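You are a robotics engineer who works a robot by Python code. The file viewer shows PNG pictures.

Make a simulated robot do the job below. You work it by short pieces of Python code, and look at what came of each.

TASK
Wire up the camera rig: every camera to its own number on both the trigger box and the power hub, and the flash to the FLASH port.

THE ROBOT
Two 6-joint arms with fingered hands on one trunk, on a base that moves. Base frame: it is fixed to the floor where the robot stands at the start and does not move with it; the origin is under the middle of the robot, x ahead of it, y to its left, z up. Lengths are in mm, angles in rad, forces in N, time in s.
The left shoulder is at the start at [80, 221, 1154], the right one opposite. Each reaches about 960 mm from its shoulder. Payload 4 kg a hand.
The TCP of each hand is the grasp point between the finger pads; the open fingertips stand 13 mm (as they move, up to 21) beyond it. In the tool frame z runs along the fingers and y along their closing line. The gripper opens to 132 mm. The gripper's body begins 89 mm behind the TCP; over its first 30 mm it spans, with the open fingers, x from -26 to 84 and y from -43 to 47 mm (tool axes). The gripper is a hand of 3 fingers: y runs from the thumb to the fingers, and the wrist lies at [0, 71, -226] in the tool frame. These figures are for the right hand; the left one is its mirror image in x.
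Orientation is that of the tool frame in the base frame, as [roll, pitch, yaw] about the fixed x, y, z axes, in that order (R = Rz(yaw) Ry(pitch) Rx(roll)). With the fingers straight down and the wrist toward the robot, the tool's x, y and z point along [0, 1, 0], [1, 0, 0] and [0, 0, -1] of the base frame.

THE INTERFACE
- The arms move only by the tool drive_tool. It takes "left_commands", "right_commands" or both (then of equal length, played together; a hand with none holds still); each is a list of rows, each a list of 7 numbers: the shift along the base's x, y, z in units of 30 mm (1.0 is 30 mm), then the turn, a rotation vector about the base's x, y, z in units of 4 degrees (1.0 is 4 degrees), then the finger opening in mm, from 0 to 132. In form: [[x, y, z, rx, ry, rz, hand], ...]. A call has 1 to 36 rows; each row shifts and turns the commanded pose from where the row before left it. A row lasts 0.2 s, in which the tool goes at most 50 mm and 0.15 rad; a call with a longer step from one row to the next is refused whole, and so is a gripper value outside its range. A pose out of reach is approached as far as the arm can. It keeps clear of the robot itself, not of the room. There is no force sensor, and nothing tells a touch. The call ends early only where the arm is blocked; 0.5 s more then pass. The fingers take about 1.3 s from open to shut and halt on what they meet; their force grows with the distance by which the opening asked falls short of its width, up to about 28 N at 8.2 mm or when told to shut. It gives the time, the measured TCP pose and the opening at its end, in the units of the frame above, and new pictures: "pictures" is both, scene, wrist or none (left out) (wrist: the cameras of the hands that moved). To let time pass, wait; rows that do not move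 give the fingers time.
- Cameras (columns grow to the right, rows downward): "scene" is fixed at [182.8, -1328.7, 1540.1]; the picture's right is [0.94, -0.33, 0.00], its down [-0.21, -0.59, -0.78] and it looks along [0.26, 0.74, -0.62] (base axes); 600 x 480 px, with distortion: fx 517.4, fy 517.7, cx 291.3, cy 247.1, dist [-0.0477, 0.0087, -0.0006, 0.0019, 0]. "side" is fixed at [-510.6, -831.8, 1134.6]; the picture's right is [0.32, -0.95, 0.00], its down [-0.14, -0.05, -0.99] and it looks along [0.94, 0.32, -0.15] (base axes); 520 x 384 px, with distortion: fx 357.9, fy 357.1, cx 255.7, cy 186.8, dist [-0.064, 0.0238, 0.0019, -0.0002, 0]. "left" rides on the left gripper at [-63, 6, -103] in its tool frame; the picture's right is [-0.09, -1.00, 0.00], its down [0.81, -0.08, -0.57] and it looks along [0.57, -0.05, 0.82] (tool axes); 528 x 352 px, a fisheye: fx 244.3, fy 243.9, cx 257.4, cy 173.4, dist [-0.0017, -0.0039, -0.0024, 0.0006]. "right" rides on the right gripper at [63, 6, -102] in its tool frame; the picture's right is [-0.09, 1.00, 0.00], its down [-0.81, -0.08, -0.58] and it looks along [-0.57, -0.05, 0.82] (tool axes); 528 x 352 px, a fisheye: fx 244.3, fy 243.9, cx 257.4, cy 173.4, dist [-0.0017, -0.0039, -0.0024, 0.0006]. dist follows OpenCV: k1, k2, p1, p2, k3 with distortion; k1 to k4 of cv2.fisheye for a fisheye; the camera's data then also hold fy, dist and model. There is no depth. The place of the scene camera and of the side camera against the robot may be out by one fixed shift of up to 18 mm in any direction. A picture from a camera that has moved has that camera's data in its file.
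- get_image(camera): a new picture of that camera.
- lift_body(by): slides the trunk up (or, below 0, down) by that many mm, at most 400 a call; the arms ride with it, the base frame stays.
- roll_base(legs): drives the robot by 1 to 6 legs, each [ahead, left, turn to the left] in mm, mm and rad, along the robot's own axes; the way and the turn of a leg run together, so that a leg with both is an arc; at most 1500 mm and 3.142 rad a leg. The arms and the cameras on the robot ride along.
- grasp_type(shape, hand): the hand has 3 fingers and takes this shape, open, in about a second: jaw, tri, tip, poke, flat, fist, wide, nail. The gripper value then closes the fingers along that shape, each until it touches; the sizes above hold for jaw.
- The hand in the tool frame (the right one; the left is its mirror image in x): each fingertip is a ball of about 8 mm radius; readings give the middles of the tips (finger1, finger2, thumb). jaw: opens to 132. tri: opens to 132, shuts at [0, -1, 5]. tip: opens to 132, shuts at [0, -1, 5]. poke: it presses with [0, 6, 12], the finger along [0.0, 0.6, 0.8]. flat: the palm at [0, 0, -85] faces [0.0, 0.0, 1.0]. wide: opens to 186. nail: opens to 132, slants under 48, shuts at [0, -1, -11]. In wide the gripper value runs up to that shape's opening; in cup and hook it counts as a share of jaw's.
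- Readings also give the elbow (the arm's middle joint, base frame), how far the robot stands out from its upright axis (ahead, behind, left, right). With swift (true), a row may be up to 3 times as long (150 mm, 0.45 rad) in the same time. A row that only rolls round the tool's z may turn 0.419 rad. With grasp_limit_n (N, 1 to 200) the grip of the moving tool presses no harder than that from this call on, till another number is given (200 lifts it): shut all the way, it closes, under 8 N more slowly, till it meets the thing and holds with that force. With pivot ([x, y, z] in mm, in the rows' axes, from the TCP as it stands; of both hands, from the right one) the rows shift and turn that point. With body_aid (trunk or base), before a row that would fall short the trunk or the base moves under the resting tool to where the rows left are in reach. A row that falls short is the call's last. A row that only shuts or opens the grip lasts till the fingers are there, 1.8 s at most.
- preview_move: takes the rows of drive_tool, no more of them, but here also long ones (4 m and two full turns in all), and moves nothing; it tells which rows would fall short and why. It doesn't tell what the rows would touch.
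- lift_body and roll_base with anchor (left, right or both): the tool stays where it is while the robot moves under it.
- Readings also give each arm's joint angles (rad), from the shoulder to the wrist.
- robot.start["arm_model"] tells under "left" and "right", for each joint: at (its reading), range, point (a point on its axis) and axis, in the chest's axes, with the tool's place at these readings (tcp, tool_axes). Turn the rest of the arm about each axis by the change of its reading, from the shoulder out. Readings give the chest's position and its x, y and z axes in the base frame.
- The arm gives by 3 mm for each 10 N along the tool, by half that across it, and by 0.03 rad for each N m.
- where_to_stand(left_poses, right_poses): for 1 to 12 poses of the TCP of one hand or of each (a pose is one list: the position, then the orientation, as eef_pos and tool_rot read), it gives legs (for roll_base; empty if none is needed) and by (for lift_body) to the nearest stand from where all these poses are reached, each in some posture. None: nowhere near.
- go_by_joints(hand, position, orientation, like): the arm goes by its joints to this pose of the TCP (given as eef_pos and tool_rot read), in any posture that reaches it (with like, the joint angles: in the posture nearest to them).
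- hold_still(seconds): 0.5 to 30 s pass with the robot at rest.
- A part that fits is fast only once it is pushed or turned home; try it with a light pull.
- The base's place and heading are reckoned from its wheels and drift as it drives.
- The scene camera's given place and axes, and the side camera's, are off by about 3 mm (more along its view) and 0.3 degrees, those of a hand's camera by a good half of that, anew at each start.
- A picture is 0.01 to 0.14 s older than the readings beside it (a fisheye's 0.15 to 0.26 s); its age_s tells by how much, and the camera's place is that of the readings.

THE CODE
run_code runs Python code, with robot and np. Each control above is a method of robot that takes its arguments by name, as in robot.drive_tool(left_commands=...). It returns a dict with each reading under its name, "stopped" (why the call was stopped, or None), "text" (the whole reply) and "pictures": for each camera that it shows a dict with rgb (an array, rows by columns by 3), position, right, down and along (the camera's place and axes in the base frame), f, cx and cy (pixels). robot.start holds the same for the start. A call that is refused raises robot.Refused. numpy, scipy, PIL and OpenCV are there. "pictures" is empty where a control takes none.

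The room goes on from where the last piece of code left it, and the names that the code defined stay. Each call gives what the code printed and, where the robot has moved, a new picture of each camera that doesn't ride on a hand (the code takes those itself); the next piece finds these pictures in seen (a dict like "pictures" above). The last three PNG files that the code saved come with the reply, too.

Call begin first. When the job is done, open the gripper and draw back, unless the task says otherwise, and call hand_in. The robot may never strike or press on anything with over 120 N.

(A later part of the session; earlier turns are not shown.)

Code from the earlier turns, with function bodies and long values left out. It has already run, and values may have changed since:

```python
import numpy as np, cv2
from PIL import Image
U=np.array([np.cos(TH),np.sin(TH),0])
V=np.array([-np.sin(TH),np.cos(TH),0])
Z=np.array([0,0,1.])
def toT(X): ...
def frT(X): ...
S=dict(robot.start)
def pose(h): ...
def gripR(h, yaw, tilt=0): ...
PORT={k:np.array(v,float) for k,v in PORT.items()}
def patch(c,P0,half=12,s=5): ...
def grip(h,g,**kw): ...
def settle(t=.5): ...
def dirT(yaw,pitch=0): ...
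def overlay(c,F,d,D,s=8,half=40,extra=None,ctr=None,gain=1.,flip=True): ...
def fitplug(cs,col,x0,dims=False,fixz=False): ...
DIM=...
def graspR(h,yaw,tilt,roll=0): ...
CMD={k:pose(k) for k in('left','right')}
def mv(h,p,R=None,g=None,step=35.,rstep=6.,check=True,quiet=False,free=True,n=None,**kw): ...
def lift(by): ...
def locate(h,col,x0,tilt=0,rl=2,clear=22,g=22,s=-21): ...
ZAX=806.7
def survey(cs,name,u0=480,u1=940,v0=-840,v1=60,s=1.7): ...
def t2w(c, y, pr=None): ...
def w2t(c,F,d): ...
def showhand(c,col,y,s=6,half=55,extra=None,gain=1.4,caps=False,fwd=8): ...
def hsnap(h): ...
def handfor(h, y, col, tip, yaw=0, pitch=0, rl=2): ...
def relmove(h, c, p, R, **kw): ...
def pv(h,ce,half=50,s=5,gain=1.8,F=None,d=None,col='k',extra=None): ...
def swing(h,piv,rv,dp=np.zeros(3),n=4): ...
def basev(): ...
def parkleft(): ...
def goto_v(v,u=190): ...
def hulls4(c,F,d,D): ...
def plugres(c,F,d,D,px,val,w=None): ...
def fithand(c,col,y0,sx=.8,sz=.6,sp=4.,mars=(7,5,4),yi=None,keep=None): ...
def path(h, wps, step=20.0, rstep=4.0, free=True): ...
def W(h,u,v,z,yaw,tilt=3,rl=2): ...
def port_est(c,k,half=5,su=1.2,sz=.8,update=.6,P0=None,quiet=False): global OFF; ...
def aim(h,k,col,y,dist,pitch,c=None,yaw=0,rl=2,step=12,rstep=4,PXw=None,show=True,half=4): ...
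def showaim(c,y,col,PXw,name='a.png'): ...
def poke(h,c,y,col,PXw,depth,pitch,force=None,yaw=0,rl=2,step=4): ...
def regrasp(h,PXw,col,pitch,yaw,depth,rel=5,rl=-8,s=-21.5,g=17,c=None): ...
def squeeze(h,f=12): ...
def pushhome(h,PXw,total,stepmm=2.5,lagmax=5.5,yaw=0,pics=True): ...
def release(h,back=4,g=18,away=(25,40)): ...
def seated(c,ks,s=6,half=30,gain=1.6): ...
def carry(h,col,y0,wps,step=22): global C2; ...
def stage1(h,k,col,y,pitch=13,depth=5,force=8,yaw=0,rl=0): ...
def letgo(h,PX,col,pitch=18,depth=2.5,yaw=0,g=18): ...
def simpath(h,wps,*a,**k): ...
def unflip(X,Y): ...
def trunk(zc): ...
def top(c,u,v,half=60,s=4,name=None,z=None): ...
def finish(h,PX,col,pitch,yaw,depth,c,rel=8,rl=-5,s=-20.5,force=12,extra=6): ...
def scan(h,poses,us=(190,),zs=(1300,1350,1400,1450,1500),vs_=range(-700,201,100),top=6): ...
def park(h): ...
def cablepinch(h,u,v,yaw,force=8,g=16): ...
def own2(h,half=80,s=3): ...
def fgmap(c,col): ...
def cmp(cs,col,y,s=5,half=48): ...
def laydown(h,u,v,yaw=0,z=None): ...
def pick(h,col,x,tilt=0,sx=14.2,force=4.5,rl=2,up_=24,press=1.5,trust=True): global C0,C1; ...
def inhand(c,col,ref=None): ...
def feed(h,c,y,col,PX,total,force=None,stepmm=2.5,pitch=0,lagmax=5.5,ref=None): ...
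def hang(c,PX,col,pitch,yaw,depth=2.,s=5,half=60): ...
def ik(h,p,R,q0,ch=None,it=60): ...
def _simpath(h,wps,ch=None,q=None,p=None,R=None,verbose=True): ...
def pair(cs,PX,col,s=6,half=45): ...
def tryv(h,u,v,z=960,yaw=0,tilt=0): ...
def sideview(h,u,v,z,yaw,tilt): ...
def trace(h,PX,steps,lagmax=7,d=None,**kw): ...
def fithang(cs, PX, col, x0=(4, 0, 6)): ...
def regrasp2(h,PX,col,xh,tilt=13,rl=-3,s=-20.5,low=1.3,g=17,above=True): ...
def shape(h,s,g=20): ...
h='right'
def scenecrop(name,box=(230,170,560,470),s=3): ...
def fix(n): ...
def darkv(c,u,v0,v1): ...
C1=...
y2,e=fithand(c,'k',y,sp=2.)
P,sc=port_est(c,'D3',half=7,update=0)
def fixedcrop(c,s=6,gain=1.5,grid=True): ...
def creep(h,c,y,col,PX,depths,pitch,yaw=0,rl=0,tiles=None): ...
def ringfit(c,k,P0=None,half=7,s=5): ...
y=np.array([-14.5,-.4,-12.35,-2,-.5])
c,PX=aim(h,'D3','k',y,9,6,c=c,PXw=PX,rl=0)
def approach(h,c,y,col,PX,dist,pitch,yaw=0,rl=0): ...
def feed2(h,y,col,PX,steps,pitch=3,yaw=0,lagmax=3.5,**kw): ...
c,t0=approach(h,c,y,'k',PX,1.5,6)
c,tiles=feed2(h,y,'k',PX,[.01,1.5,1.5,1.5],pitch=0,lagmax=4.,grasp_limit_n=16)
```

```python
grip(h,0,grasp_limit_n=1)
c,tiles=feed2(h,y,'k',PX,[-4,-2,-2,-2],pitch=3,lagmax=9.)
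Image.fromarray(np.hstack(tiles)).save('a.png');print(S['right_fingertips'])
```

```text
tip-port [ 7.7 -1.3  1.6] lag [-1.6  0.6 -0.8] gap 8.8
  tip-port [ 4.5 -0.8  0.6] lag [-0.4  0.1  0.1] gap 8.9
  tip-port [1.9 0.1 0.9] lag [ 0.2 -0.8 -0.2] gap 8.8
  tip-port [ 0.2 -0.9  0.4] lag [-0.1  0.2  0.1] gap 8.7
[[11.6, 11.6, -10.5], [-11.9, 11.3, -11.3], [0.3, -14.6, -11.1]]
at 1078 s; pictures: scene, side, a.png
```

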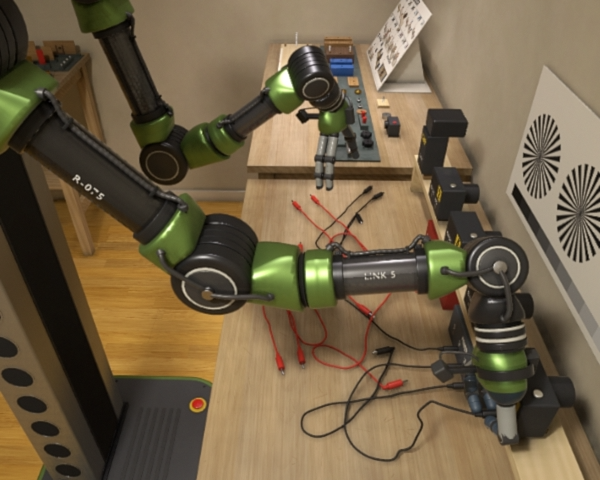

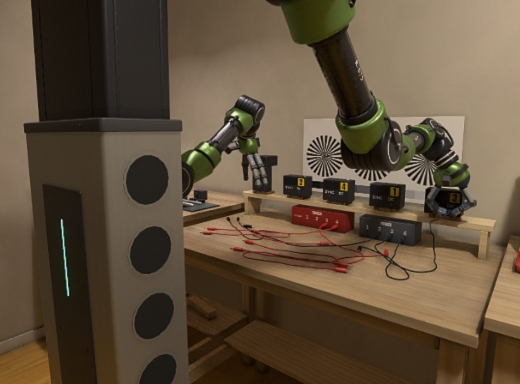

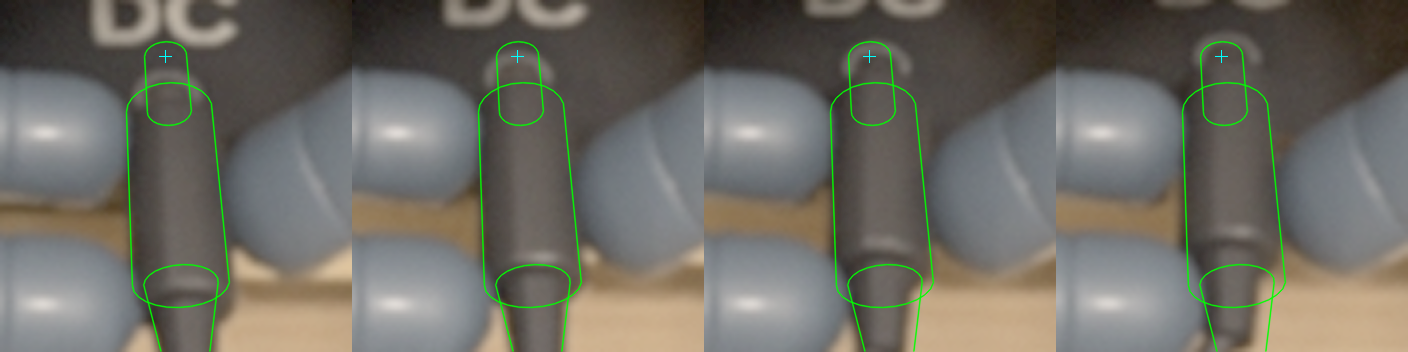

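```python
c,tiles=feed2(h,y,'k',PX,[-2],pitch=3,lagmax=9.)
grip(h,0,grasp_limit_n=5);grip(h,0,grasp_limit_n=16)
swing(h,PX,V*3-Z*2,Z*1.,n=2);settle();c=hsnap(h);tiles.append(showhand(c,'k',y,s=4,half=44,gain=1.8))
y[0]=-20.3
c,t2=feed2(h,y,'k',PX,[2.5,2.5,2,2,1.5,1.5,1.5],pitch=0,lagmax=6.5)
Image.fromarray(np.vstack([np.hstack((tiles+t2+[t2[-1]]*9)[i*5:i*5+5]) for i in range(2)])).save('a.png');print(S['right_fingertips'])
```

```text
tip-port [ 0.1 -0.4 -0.3] lag [-2.  -0.3  0.7] gap 8.4
swing err [ 1.18  1.29 -1.17] 6.9
  tip-port [5.6 0.7 2. ] lag [ 0.7 -0.9 -0.2] gap 6.9
  tip-port [ 6.5 -0.4  2.2] lag [ 2.3  0.2 -0.3] gap 6.9
  tip-port [7.  0.4 0.8] lag [ 3.8 -0.7  1.1] gap 6.9
  tip-port [10.  -0.1  0.9] lag [ 2.8 -0.1  1. ] gap 6.9
  tip-port [11.1 -0.1  0.4] lag [ 3.2 -0.1  1.4] gap 6.9
  tip-port [12.1 -1.3  0.7] lag [3.7 1.1 1.2] gap 6.9
  tip-port [13.  -1.2  1.4] lag [4.4 0.9 0.4] gap 6.9
[[12.6, 9.5, -11.9], [-11.8, 11.0, -11.1], [-0.6, -12.6, -12.9]]
at 1091 s; pictures: scene, side, a.png
```

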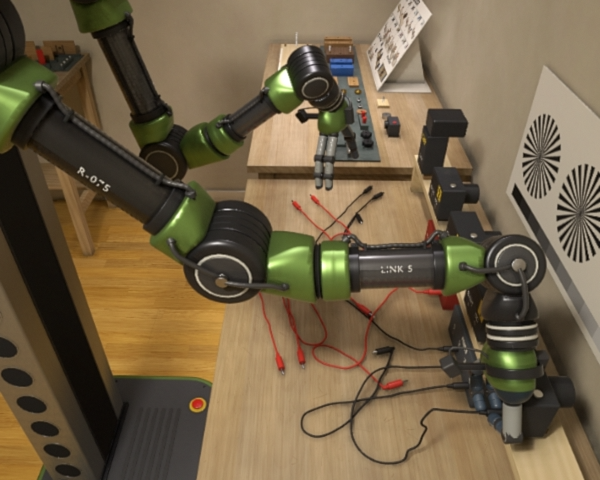

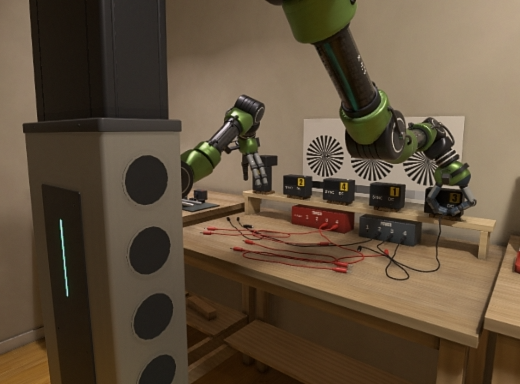

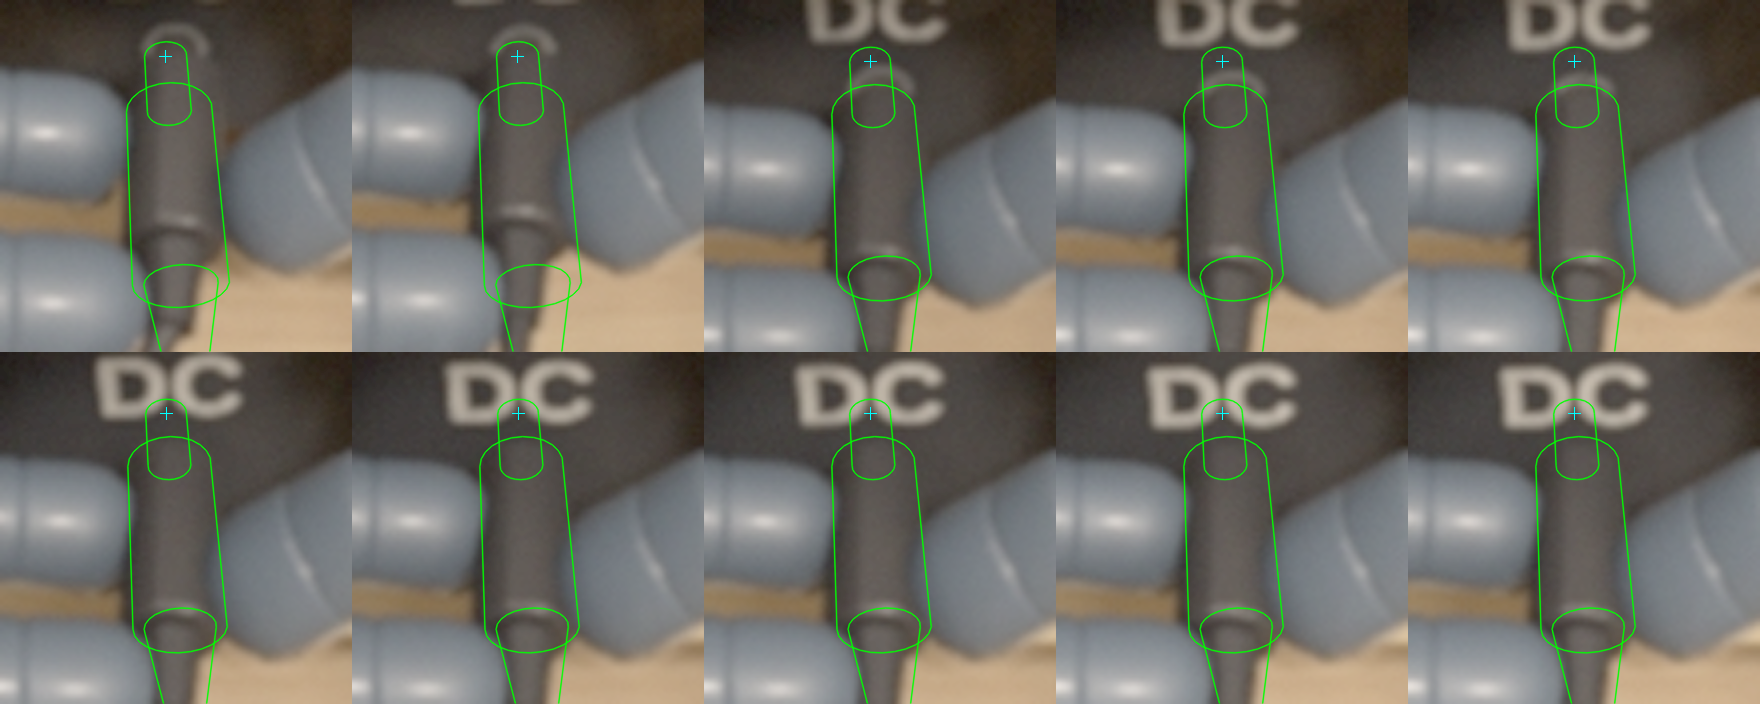

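```python
c,t2=feed2(h,y,'k',PX,[1.5,1.5,1.5,1.5],pitch=0,lagmax=7)
p,R=CMD[h];mv(h,p-U*4,R,step=2,free=False,quiet=True);grip(h,0,grasp_limit_n=1);mv(h,p-U*7,R,step=2,free=False,quiet=True);grip(h,20,grasp_limit_n=200)
p,R=CMD[h];path(h,[(p-U*4+Z*14,R),(p-U*30+Z*35,R)],step=10)
mv(h,frT([858,-790,950]),gripR(h,45,30),quiet=True);settle();cb=hsnap(h)
Image.fromarray(np.hstack(t2)).save('a.png')
Image.fromarray(np.hstack(seated(cb,['D3'],s=6,half=45)+[overlay(cb,None,U,DIM['r'],s=6,half=45,gain=1.6,ctr=PX-U*10)])).save('b.png')
```

```text
tip-port [13.4 -1.5  1.1] lag [5.5 1.2 0.6] gap 7.0
  tip-port [13.6 -1.5  1. ] lag [6.8 1.2 0.7] gap 7.0
  tip-port [14.1 -0.6  0.1] lag [7.8 0.4 1.5] gap 7.1
path end [ 875.14 -759.66  950.6 ] gap 19.8 t 1099.9
at 1103 s; pictures: scene, side, a.png, b.png
```

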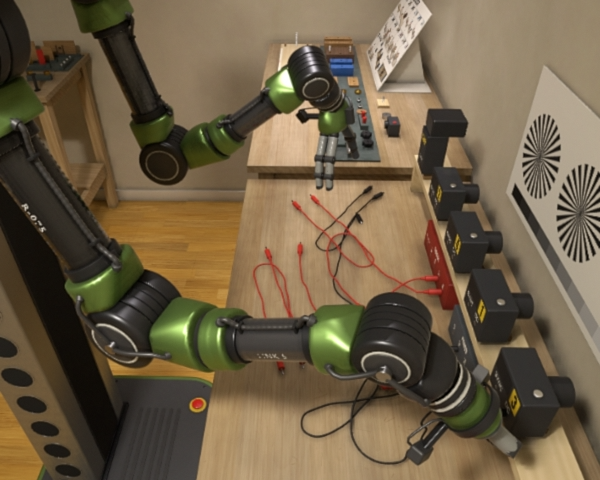

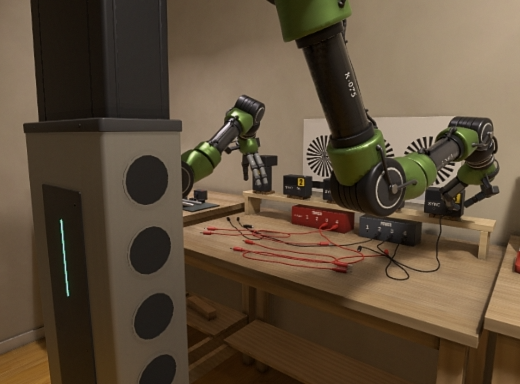

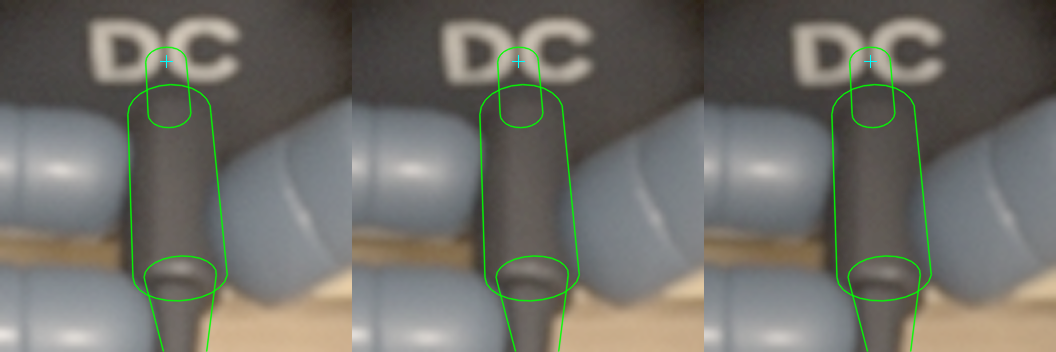

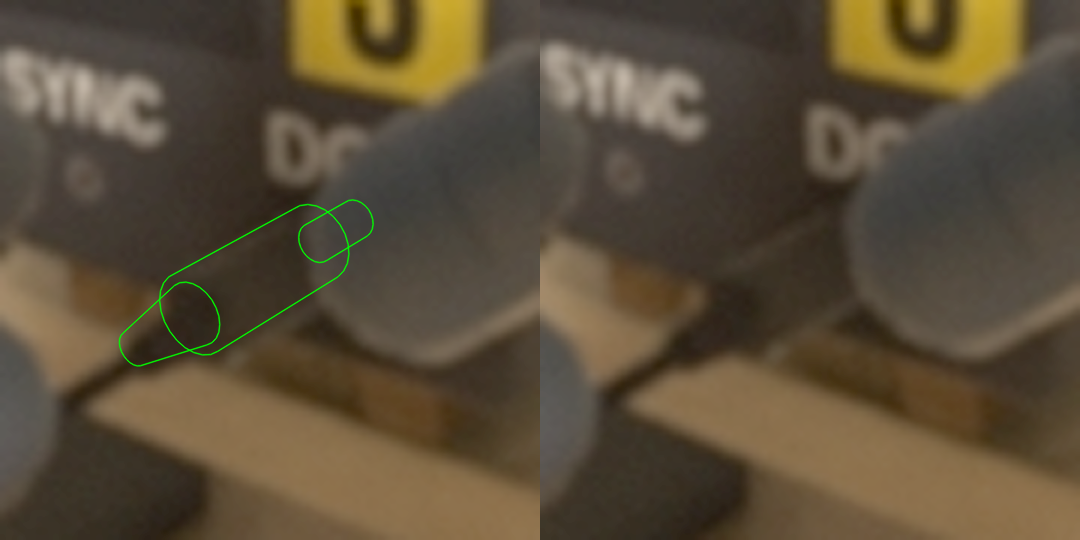

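```python
mv(h,frT([800,-760,980]),gripR(h,20,10),quiet=True,g=132);cs=[]
tryv('right',780,-600,z=910,yaw=10,tilt=0);tryv('right',690,-620,z=900,yaw=20,tilt=0);tryv('right',760,-520,z=910,yaw=50,tilt=0)
survey(cs,'a.png',u0=560,u1=920,v0=-800,v1=-340,s=3);
```

```text
at 1111 s; pictures: scene, side, a.png
```

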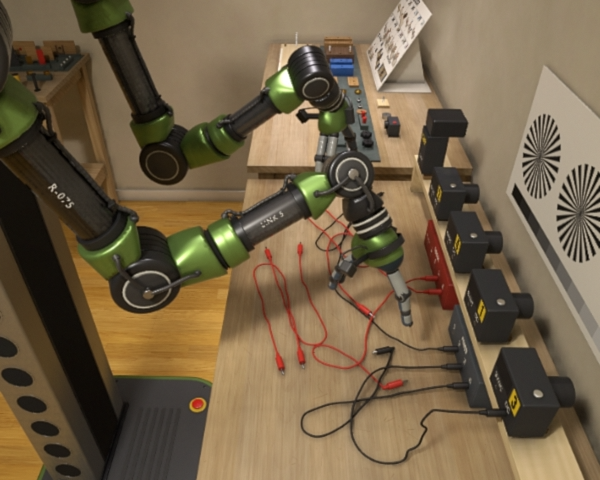

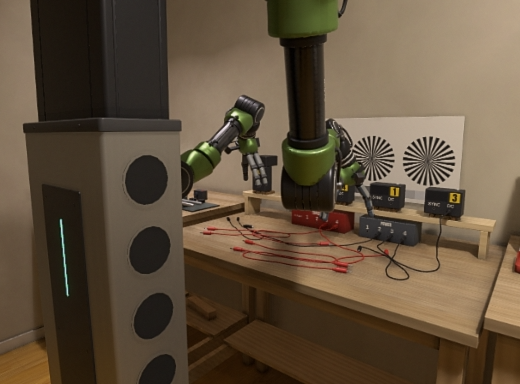

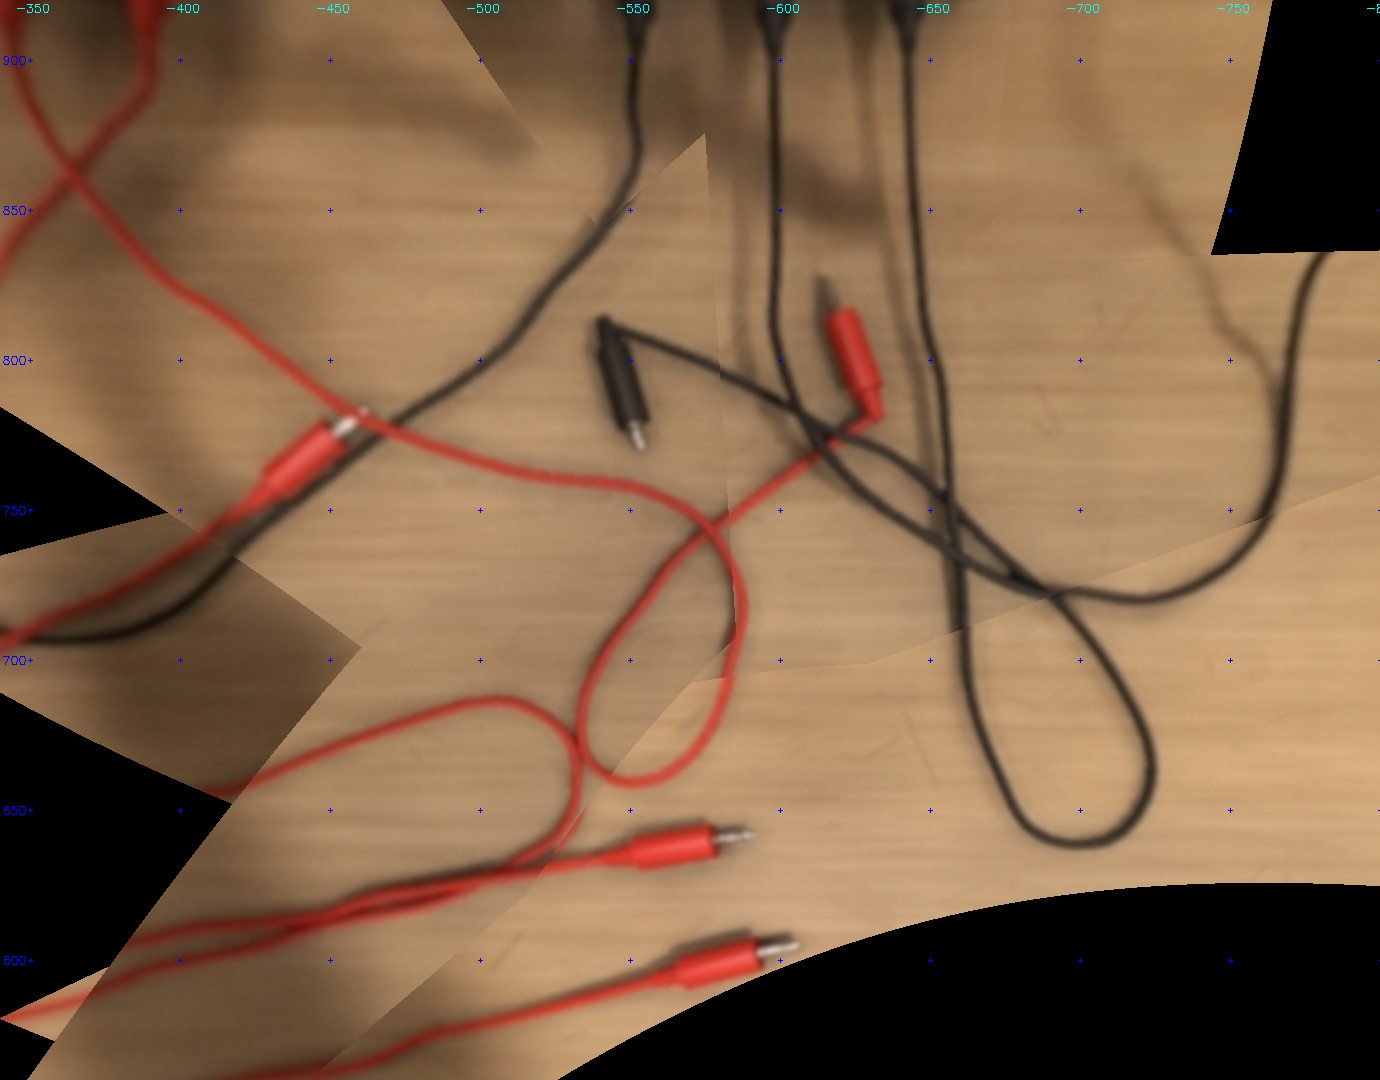

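```python
mv(h,frT([740,-520,970]),gripR(h,40,12),quiet=True)
park('left')
goto_v(-200)
print(toT(pose('left')[0]),toT(pose('right')[0]))
for cand in [(663,-38,118),(617,-68,118)]:
    print(cand,simpath(h,[W(h,700,-200,900,70,5),(frT([cand[0]+7,cand[1]-12,800]),graspR(h,cand[2],0,2))],verbose=False)[1:])
print(simpath(h,[W(h,640,-265,806,14,0),W(h,900,-329,815,0,4)],verbose=False)[1:])
```

```text
base None [ 191.32 -201.47] -0.08377640422271744
[617.18 197.48 990.8 ] [ 738.37 -290.91  970.3 ]
(663, -38, 118) (np.float64(0.21947796972354405), np.float64(2.3070599831798402e-05))
(617, -68, 118) (np.float64(0.23596061594753337), np.float64(1.295263659114884e-05))
(np.float64(0.14586743086495568), np.float64(0.017741028365253708))
at 1118 s; pictures: scene, side
```

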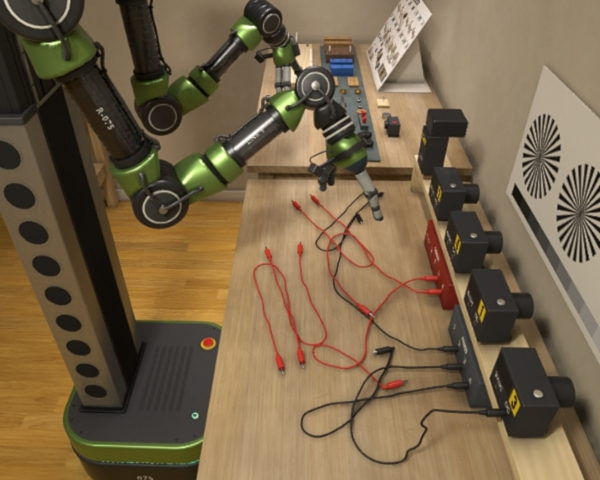

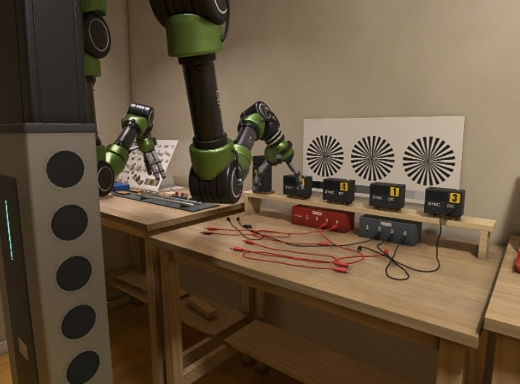

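```python
lift(-35)
mv(h,*W(h,680,-180,890,80,3),quiet=True,g=22,grasp_limit_n=200)
x,img=locate(h,'r',[617,-68,118],g=20,s=-15,clear=18)
Image.fromarray(img).save('a.png')
```

```text
plug [619.4  -65.87 806.75 119.11   0.07] 0.25
at 1123 s; pictures: scene, side, a.png
```

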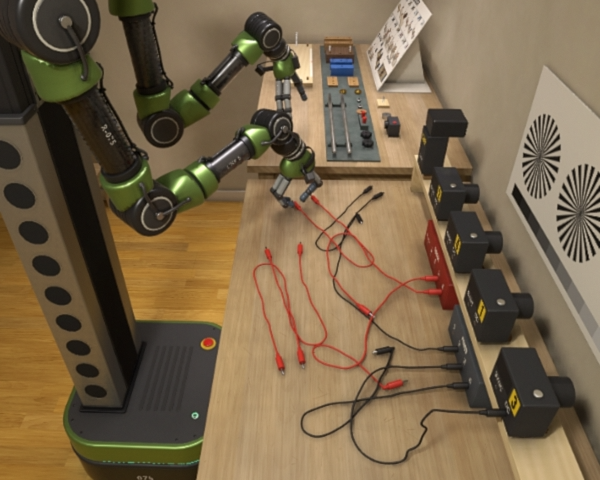

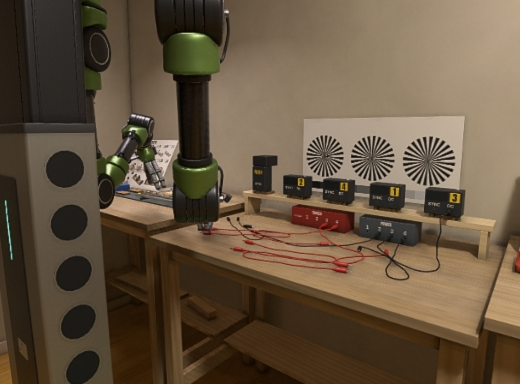

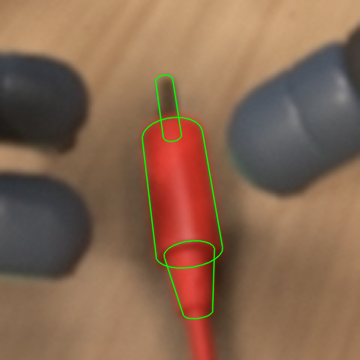

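```python
y=pick(h,'r',x,sx=14.2);Cw=C1
def anvil_view(h,cola,xa0,yawh,ahead=38):
    Fa=frT([xa0[0],xa0[1],ZAX]);mid=Fa-dirT(xa0[2])*12
    p=mid+dirT(yawh)*ahead;p[2]=836
    mv(h,p,graspR(h,yawh,0,1),quiet=True,step=18,rstep=4);settle();c=hsnap(h)
    xa,(Fa,da,D),e=fitplug([c],cola,[xa0[0],xa0[1],801.3+DIM[cola]['rb'],xa0[2],0],fixz=True);print('anvil',xa,'%.2f'%e,'gap',S[h+'_finger_gap'])
    return xa,overlay(c,Fa,da,D,s=4,half=60),c
path(h,[W(h,640,-50,850,85,0,1)],step=15)
xa,img,c=anvil_view(h,'r',[665,-36,118],42)
Image.fromarray(np.hstack([img,fixedcrop(Cw,s=4),fixedcrop(c,s=4)])).save('b.png')
```

```text
right at [627.43 -77.07 797.4 ] err [1.8  2.15 1.02] [ 0.25 -0.21 -0.05] gap 20.3 t 1125.0
[[12.2, 17.7, -11.4], [-11.5, 18.8, -10.7], [-0.2, -17.4, -13.6]]
before closing [-16.71   1.14  -7.71  -0.49   0.1 ] 0.24
path end [626.52 -77.2  798.3 ] gap 19.6 t 1126.3
before closing [-13.63   1.17  -7.67  -0.44   0.18] 0.23
in hand [-12.96  -0.94  -8.34  -0.42  -2.42] 0.25 9.3
path end [639.45 -49.91 848.4 ] gap 9.3 t 1131.3
anvil [666.12 -36.93 807.14 118.55  -0.15] 0.54 gap 9.2
at 1135 s; pictures: scene, side, a.png, b.png
```

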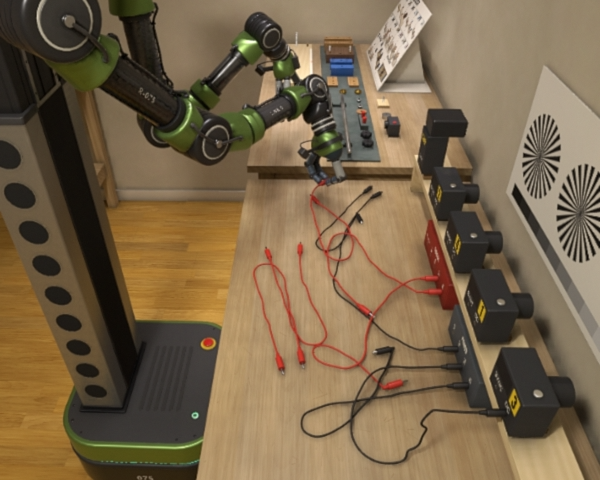

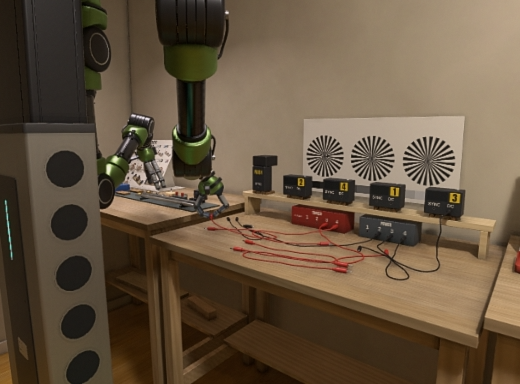

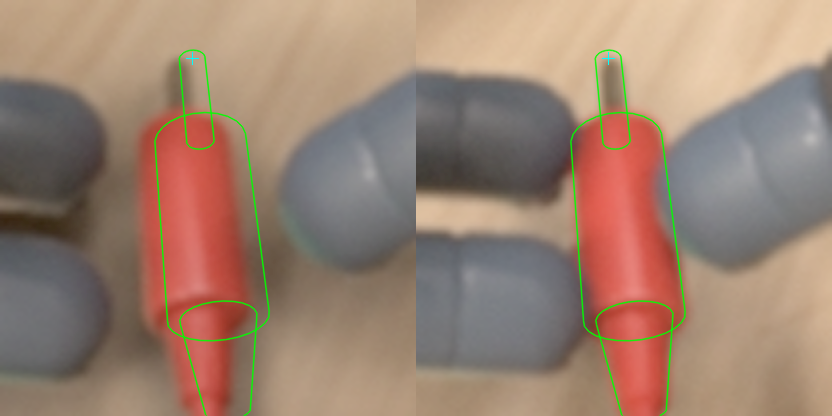

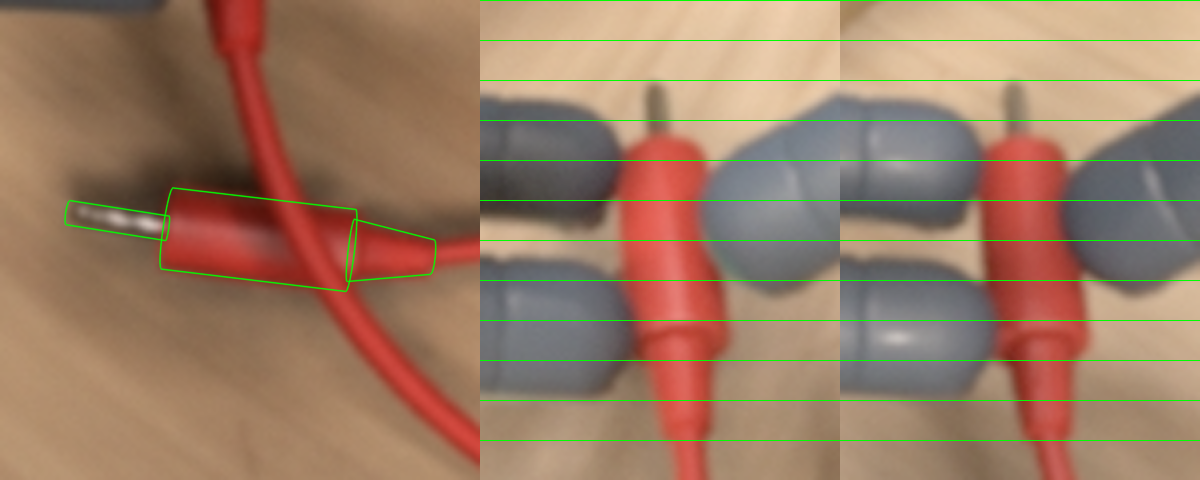

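```python
def anvil_press(h,col,y,cola,xa,yawh,sa,xt=4.5,dzs=(-1.2,-2.6,-3.9),ref=None):
    sg=1 if h=='right' else -1
    A_=frT(xa[:3])+dirT(xa[3])*sa;A_[2]=801.3+2*DIM[cola]['rb']+DIM[col]['rb']
    R=graspR(h,yawh,0,1);p=A_-R@np.array([sg*xt,y[1],y[2]])
    path(h,[(p+Z*14,R),(p+Z*2.5,R)],step=10,free=False);settle()
    e=pose(h)[0]-p-Z*2.5;print('  hover err',toT(e));pc=p-e*np.array([.7,.7,.5])
    tiles=[] if ref is None else [fixedcrop(ref,s=4)]
    mv(h,pc,R,step=2,free=False,quiet=True)
    for dz in dzs:
        mv(h,pc+Z*dz,R,step=1.5,free=False,quiet=True,grasp_limit_n=1);settle(.5);c=hsnap(h);tiles.append(fixedcrop(c,s=4))
        print('  ',dz,toT(pose(h)[0]-p),S[h+'_finger_gap'])
    return tiles
def firm(h,col,y,force=10,up_=25):
    grip(h,0,grasp_limit_n=4);grip(h,0,grasp_limit_n=force)
    p0,R0=CMD[h];mv(h,p0+Z*up_,R0,step=6,quiet=True);settle();c=hsnap(h)
    y1,e=fithand(c,col,[y[0],y[1],-11.7,0,0],sx=.3,sz=3,sp=6);print('firm',y1,'%.2f'%e,S[h+'_finger_gap'])
    return c,y1
y=np.array([-13.4,-.8,-7.9,-.4,0])
tiles=anvil_press(h,'r',y,'r',xa,42,-21.5,ref=Cw)
Image.fromarray(np.hstack(tiles)).save('a.png')
```

```text
path end [679.07 -51.57 813.8 ] gap 9.2 t 1136.6
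  hover err [-0.07  0.31  0.68]
   -1.2 [ 0.1   0.7  -0.92] 7.3
   -2.6 [-0.09 -0.76 -1.32] 7.9
   -3.9 [-0.27 -0.3  -2.52] 7.7
at 1141 s; pictures: scene, side, a.png
```

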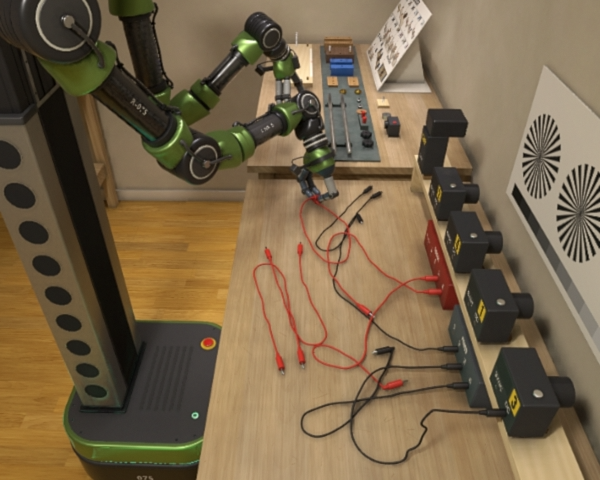

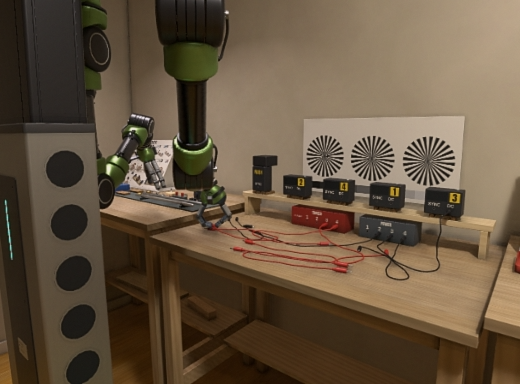

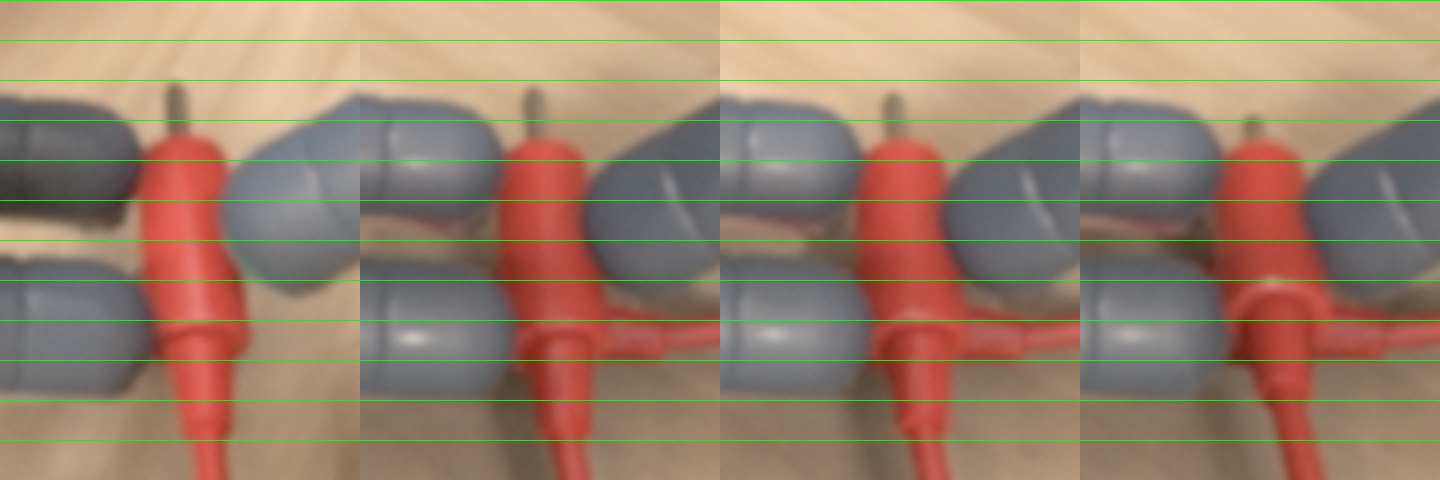

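```python
p0,R0=CMD[h];dd=-dirT(42)*8.5
path(h,[(p0+Z*6,R0),(p0+Z*6+dd,R0),(p0+Z*3+dd,R0)],step=3,free=False);settle();tiles=[fixedcrop(hsnap(h),s=4)]
for dz in(1.5,0.2):
    mv(h,p0+dd+Z*dz,R0,step=1.5,free=False,quiet=True);settle(.5);c=hsnap(h);tiles.append(fixedcrop(c,s=4));print(toT(pose(h)[0]),S[h+'_finger_gap'],S['right_fingertips'])
y1,e=fithand(c,'r',[-13.4,-.8,-10,0,8],sx=.3,sz=3,sp=12);print(y1,e)
Image.fromarray(np.hstack(tiles+[showhand(c,'r',y1,s=4,half=60,gain=1.3)])).save('a.png')
```

```text
path end [672.43 -57.81 810.8 ] gap 7.6 t 1143.1
[671.47 -57.53 810.1 ] 7.6 [[11.9, 12.5, -11.2], [-12.2, 10.9, -11.0], [0.6, -13.7, -11.6]]
[671.94 -58.2  807.3 ] 7.6 [[11.9, 12.5, -11.2], [-12.5, 9.7, -11.7], [0.6, -13.7, -11.6]]
[-13.04  -1.38  -9.63  -2.65   3.18] 0.25474222041586886
at 1146 s; pictures: scene, side, a.png
```

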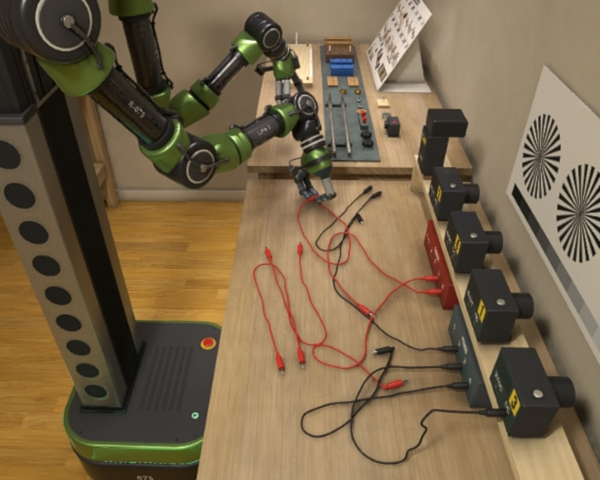

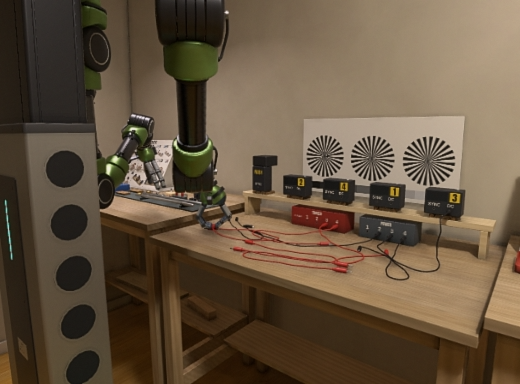

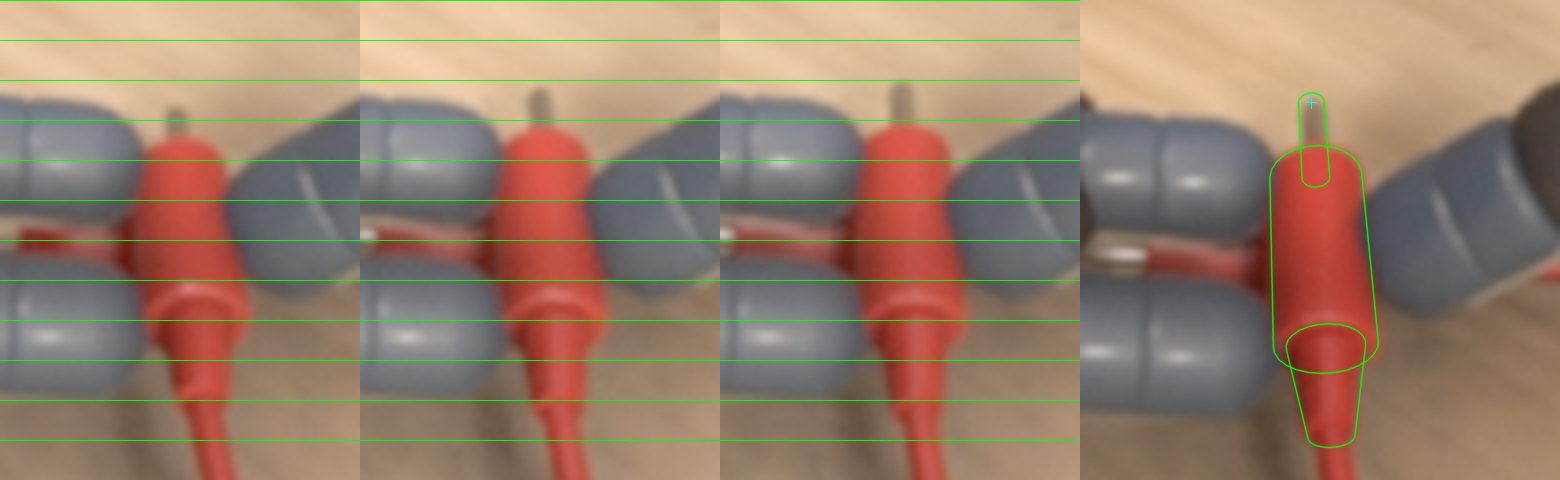

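```python
c,y1=firm(h,'r',y)
path(h,[W(h,720,-100,880,20,3,0),W(h,770,-260,880,0,5,0),W(h,800,-330,860,0,6,0),W(h,850,-329,830,0,6,0)],step=18);settle();c=hsnap(h)
y2,e=fithand(c,'r',y1,sx=.3,sz=1,sp=3);print(y2,e,S['right_finger_gap'])
P,sc=port_est(c,'T2',half=9)
Image.fromarray(np.hstack([fixedcrop(Cw,s=4),fixedcrop(c,s=4),showhand(c,'r',y1,s=4,half=60,gain=1.3,extra=[P],fwd=18)])).save('a.png')
```

```text
firm [-13.54  -0.82  -8.8   -1.48   3.91] 0.30 7.4
Traceback (most recent call last):
  File "code203", line 3, in <module>
    path(h,[W(h,720,-100,880,20,3,0),W(h,770,-260,880,0,5,0),W(h,800,-330,860,0,6,0),W(h,850,-329,830,0,6,0)],step=18);settle();c=hsnap(h)
    ~~~~^^^^^^^^^^^^^^^^^^^^^^^^^^^^^^^^^^^^^^^^^^^^^^^^^^^^^^^^^^^^^^^^^^^^^^^^^^^^^^^^^^^^^^^^^^^^^^^^^^^^^^^^^^^^^^
  File "code58", line 5, in path
    if e>.01: raise Exception('unreachable path margin %.2f err %.3f %s'%(w,e,q[JI]))
              ^^^^^^^^^^^^^^^^^^^^^^^^^^^^^^^^^^^^^^^^^^^^^^^^^^^^^^^^^^^^^^^^^^^^^^^
Exception: unreachable path margin 0.00 err 0.010 [-0.29  0.58  1.05 -0.7  -1.72 -1.32]
at 1150 s; pictures: scene, side
```

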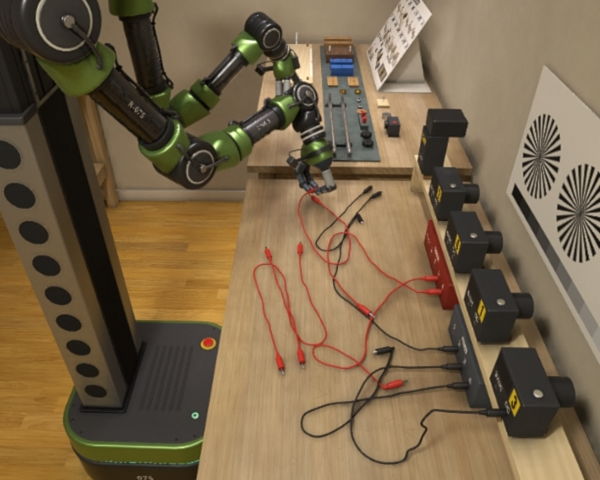

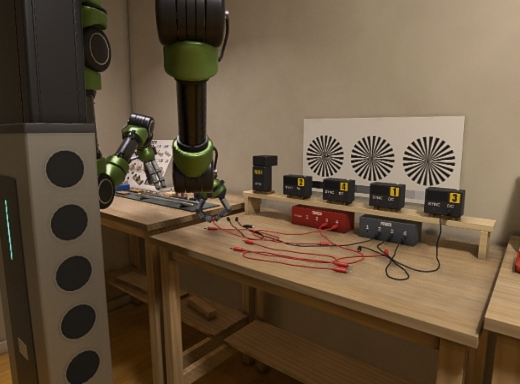

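```python
settle(1.);c2=hsnap(h);print(S['right_fingertips'])
Image.fromarray(np.hstack([fixedcrop(Cw,s=4),fixedcrop(c,s=4),fixedcrop(c2,s=4),showhand(c2,'r',y1,s=4,half=60,gain=1.3)])).save('a.png')
```

```text
[[11.8, 11.1, -11.2], [-11.9, 11.3, -11.3], [0.2, -11.5, -13.5]]
at 1151 s; pictures: scene, side, a.png
```

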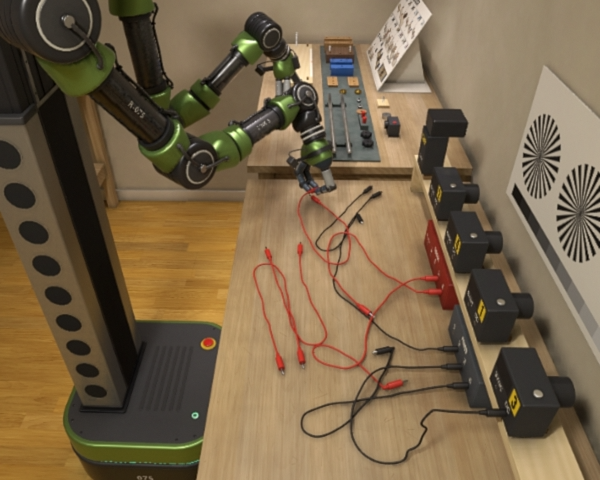

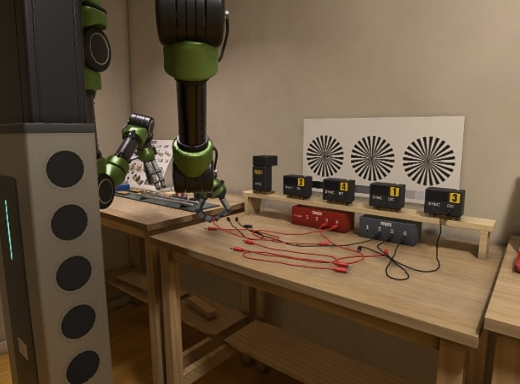

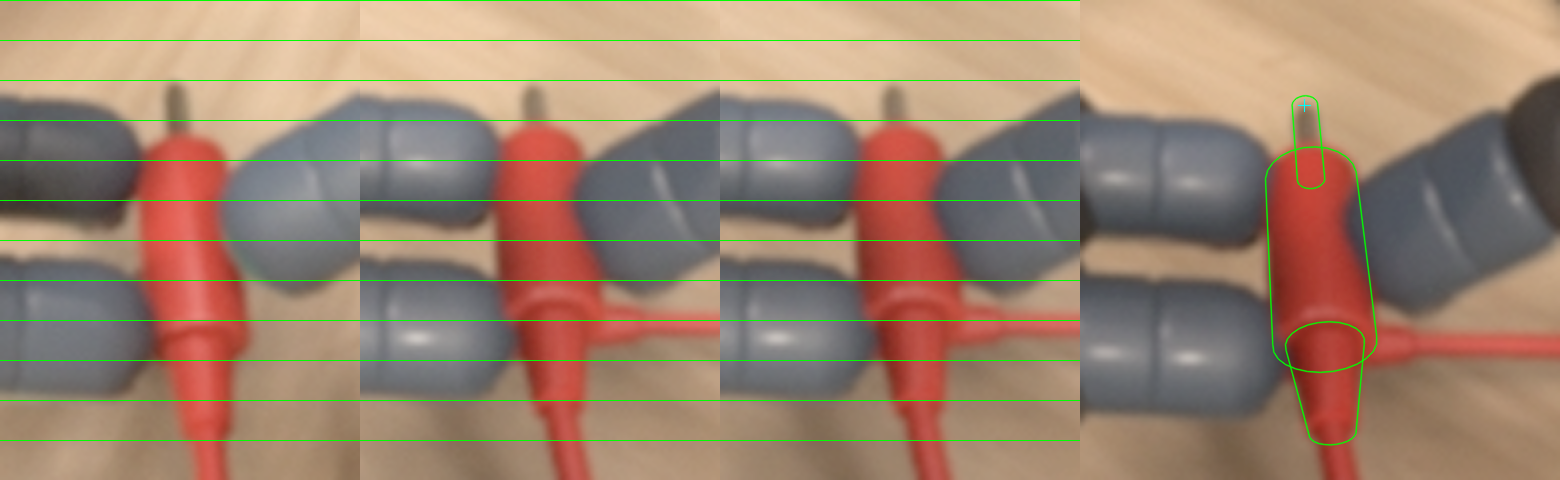

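```python
pa=p0+dd
path(h,[(pa+Z*3,R0),(pa+Z*.5,R0)],step=6,free=False)
for dz in(-.7,-1.9):
    mv(h,pa+Z*dz,R0,step=1.5,free=False,quiet=True,grasp_limit_n=1);settle(.5);print(toT(pose(h)[0]),S[h+'_finger_gap'])
c,y1=firm(h,'r',y)
Image.fromarray(np.hstack([fixedcrop(Cw,s=4),fixedcrop(c2,s=4),fixedcrop(c,s=4),showhand(c,'r',y1,s=4,half=60,gain=1.3)])).save('a.png')
```

```text
path end [673.28 -58.34 807.8 ] gap 6.8 t 1152.0
[673.48 -57.73 808.2 ] 8.3
[673.66 -57.66 808.1 ] 8.4
firm [-13.54  -0.71  -9.24  -0.56   3.84] 0.30 7.9
at 1157 s; pictures: scene, side, a.png
```

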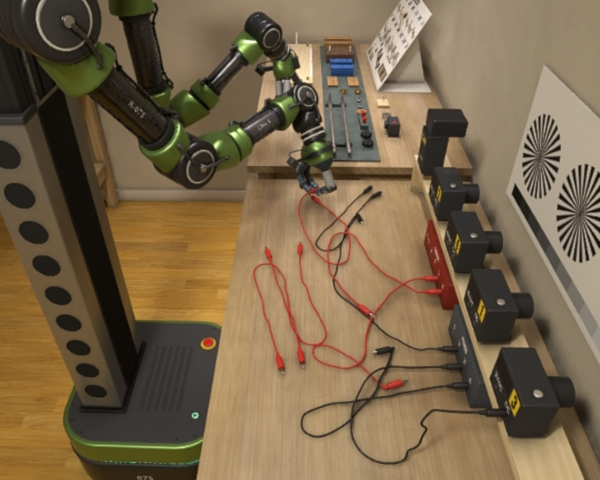

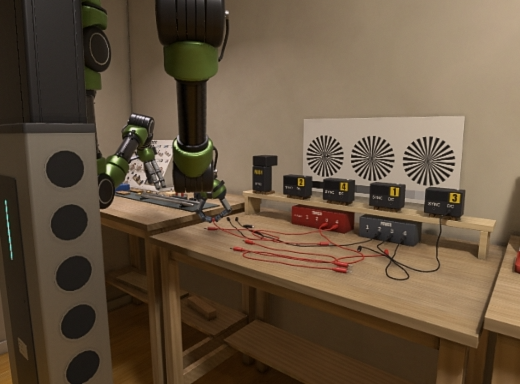

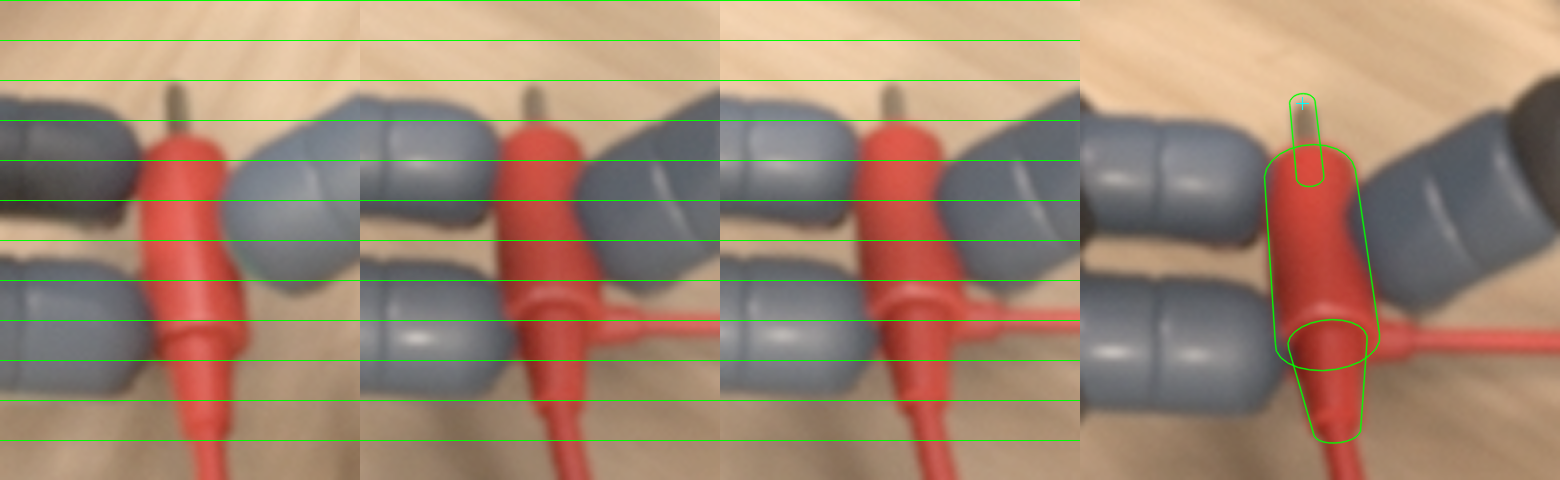

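```python
y=np.array([-13.4,-.7,-9.5,-.6,7.]);Cs=c
path(h,[W(h,730,-110,870,35,4,0),W(h,780,-260,870,10,7,0),W(h,800,-330,855,0,7,0),W(h,850,-329,830,0,7,0)],step=18);settle();c=hsnap(h)
print(S['right_finger_gap'])
P,sc=port_est(c,'T2',half=9)
Image.fromarray(np.hstack([fixedcrop(Cs,s=4),fixedcrop(c,s=4),showhand(c,'r',y,s=4,half=60,gain=1.3,extra=[P],fwd=18)])).save('a.png')
```

```text
path end [ 848.94 -330.43  829.6 ] gap 7.8 t 1162.0
7.8
port T2 [ 922.25 -329.14  826.31] score 0.91 shift [ 1.5  -3.65  1.01]
at 1162 s; pictures: scene, side, a.png
```

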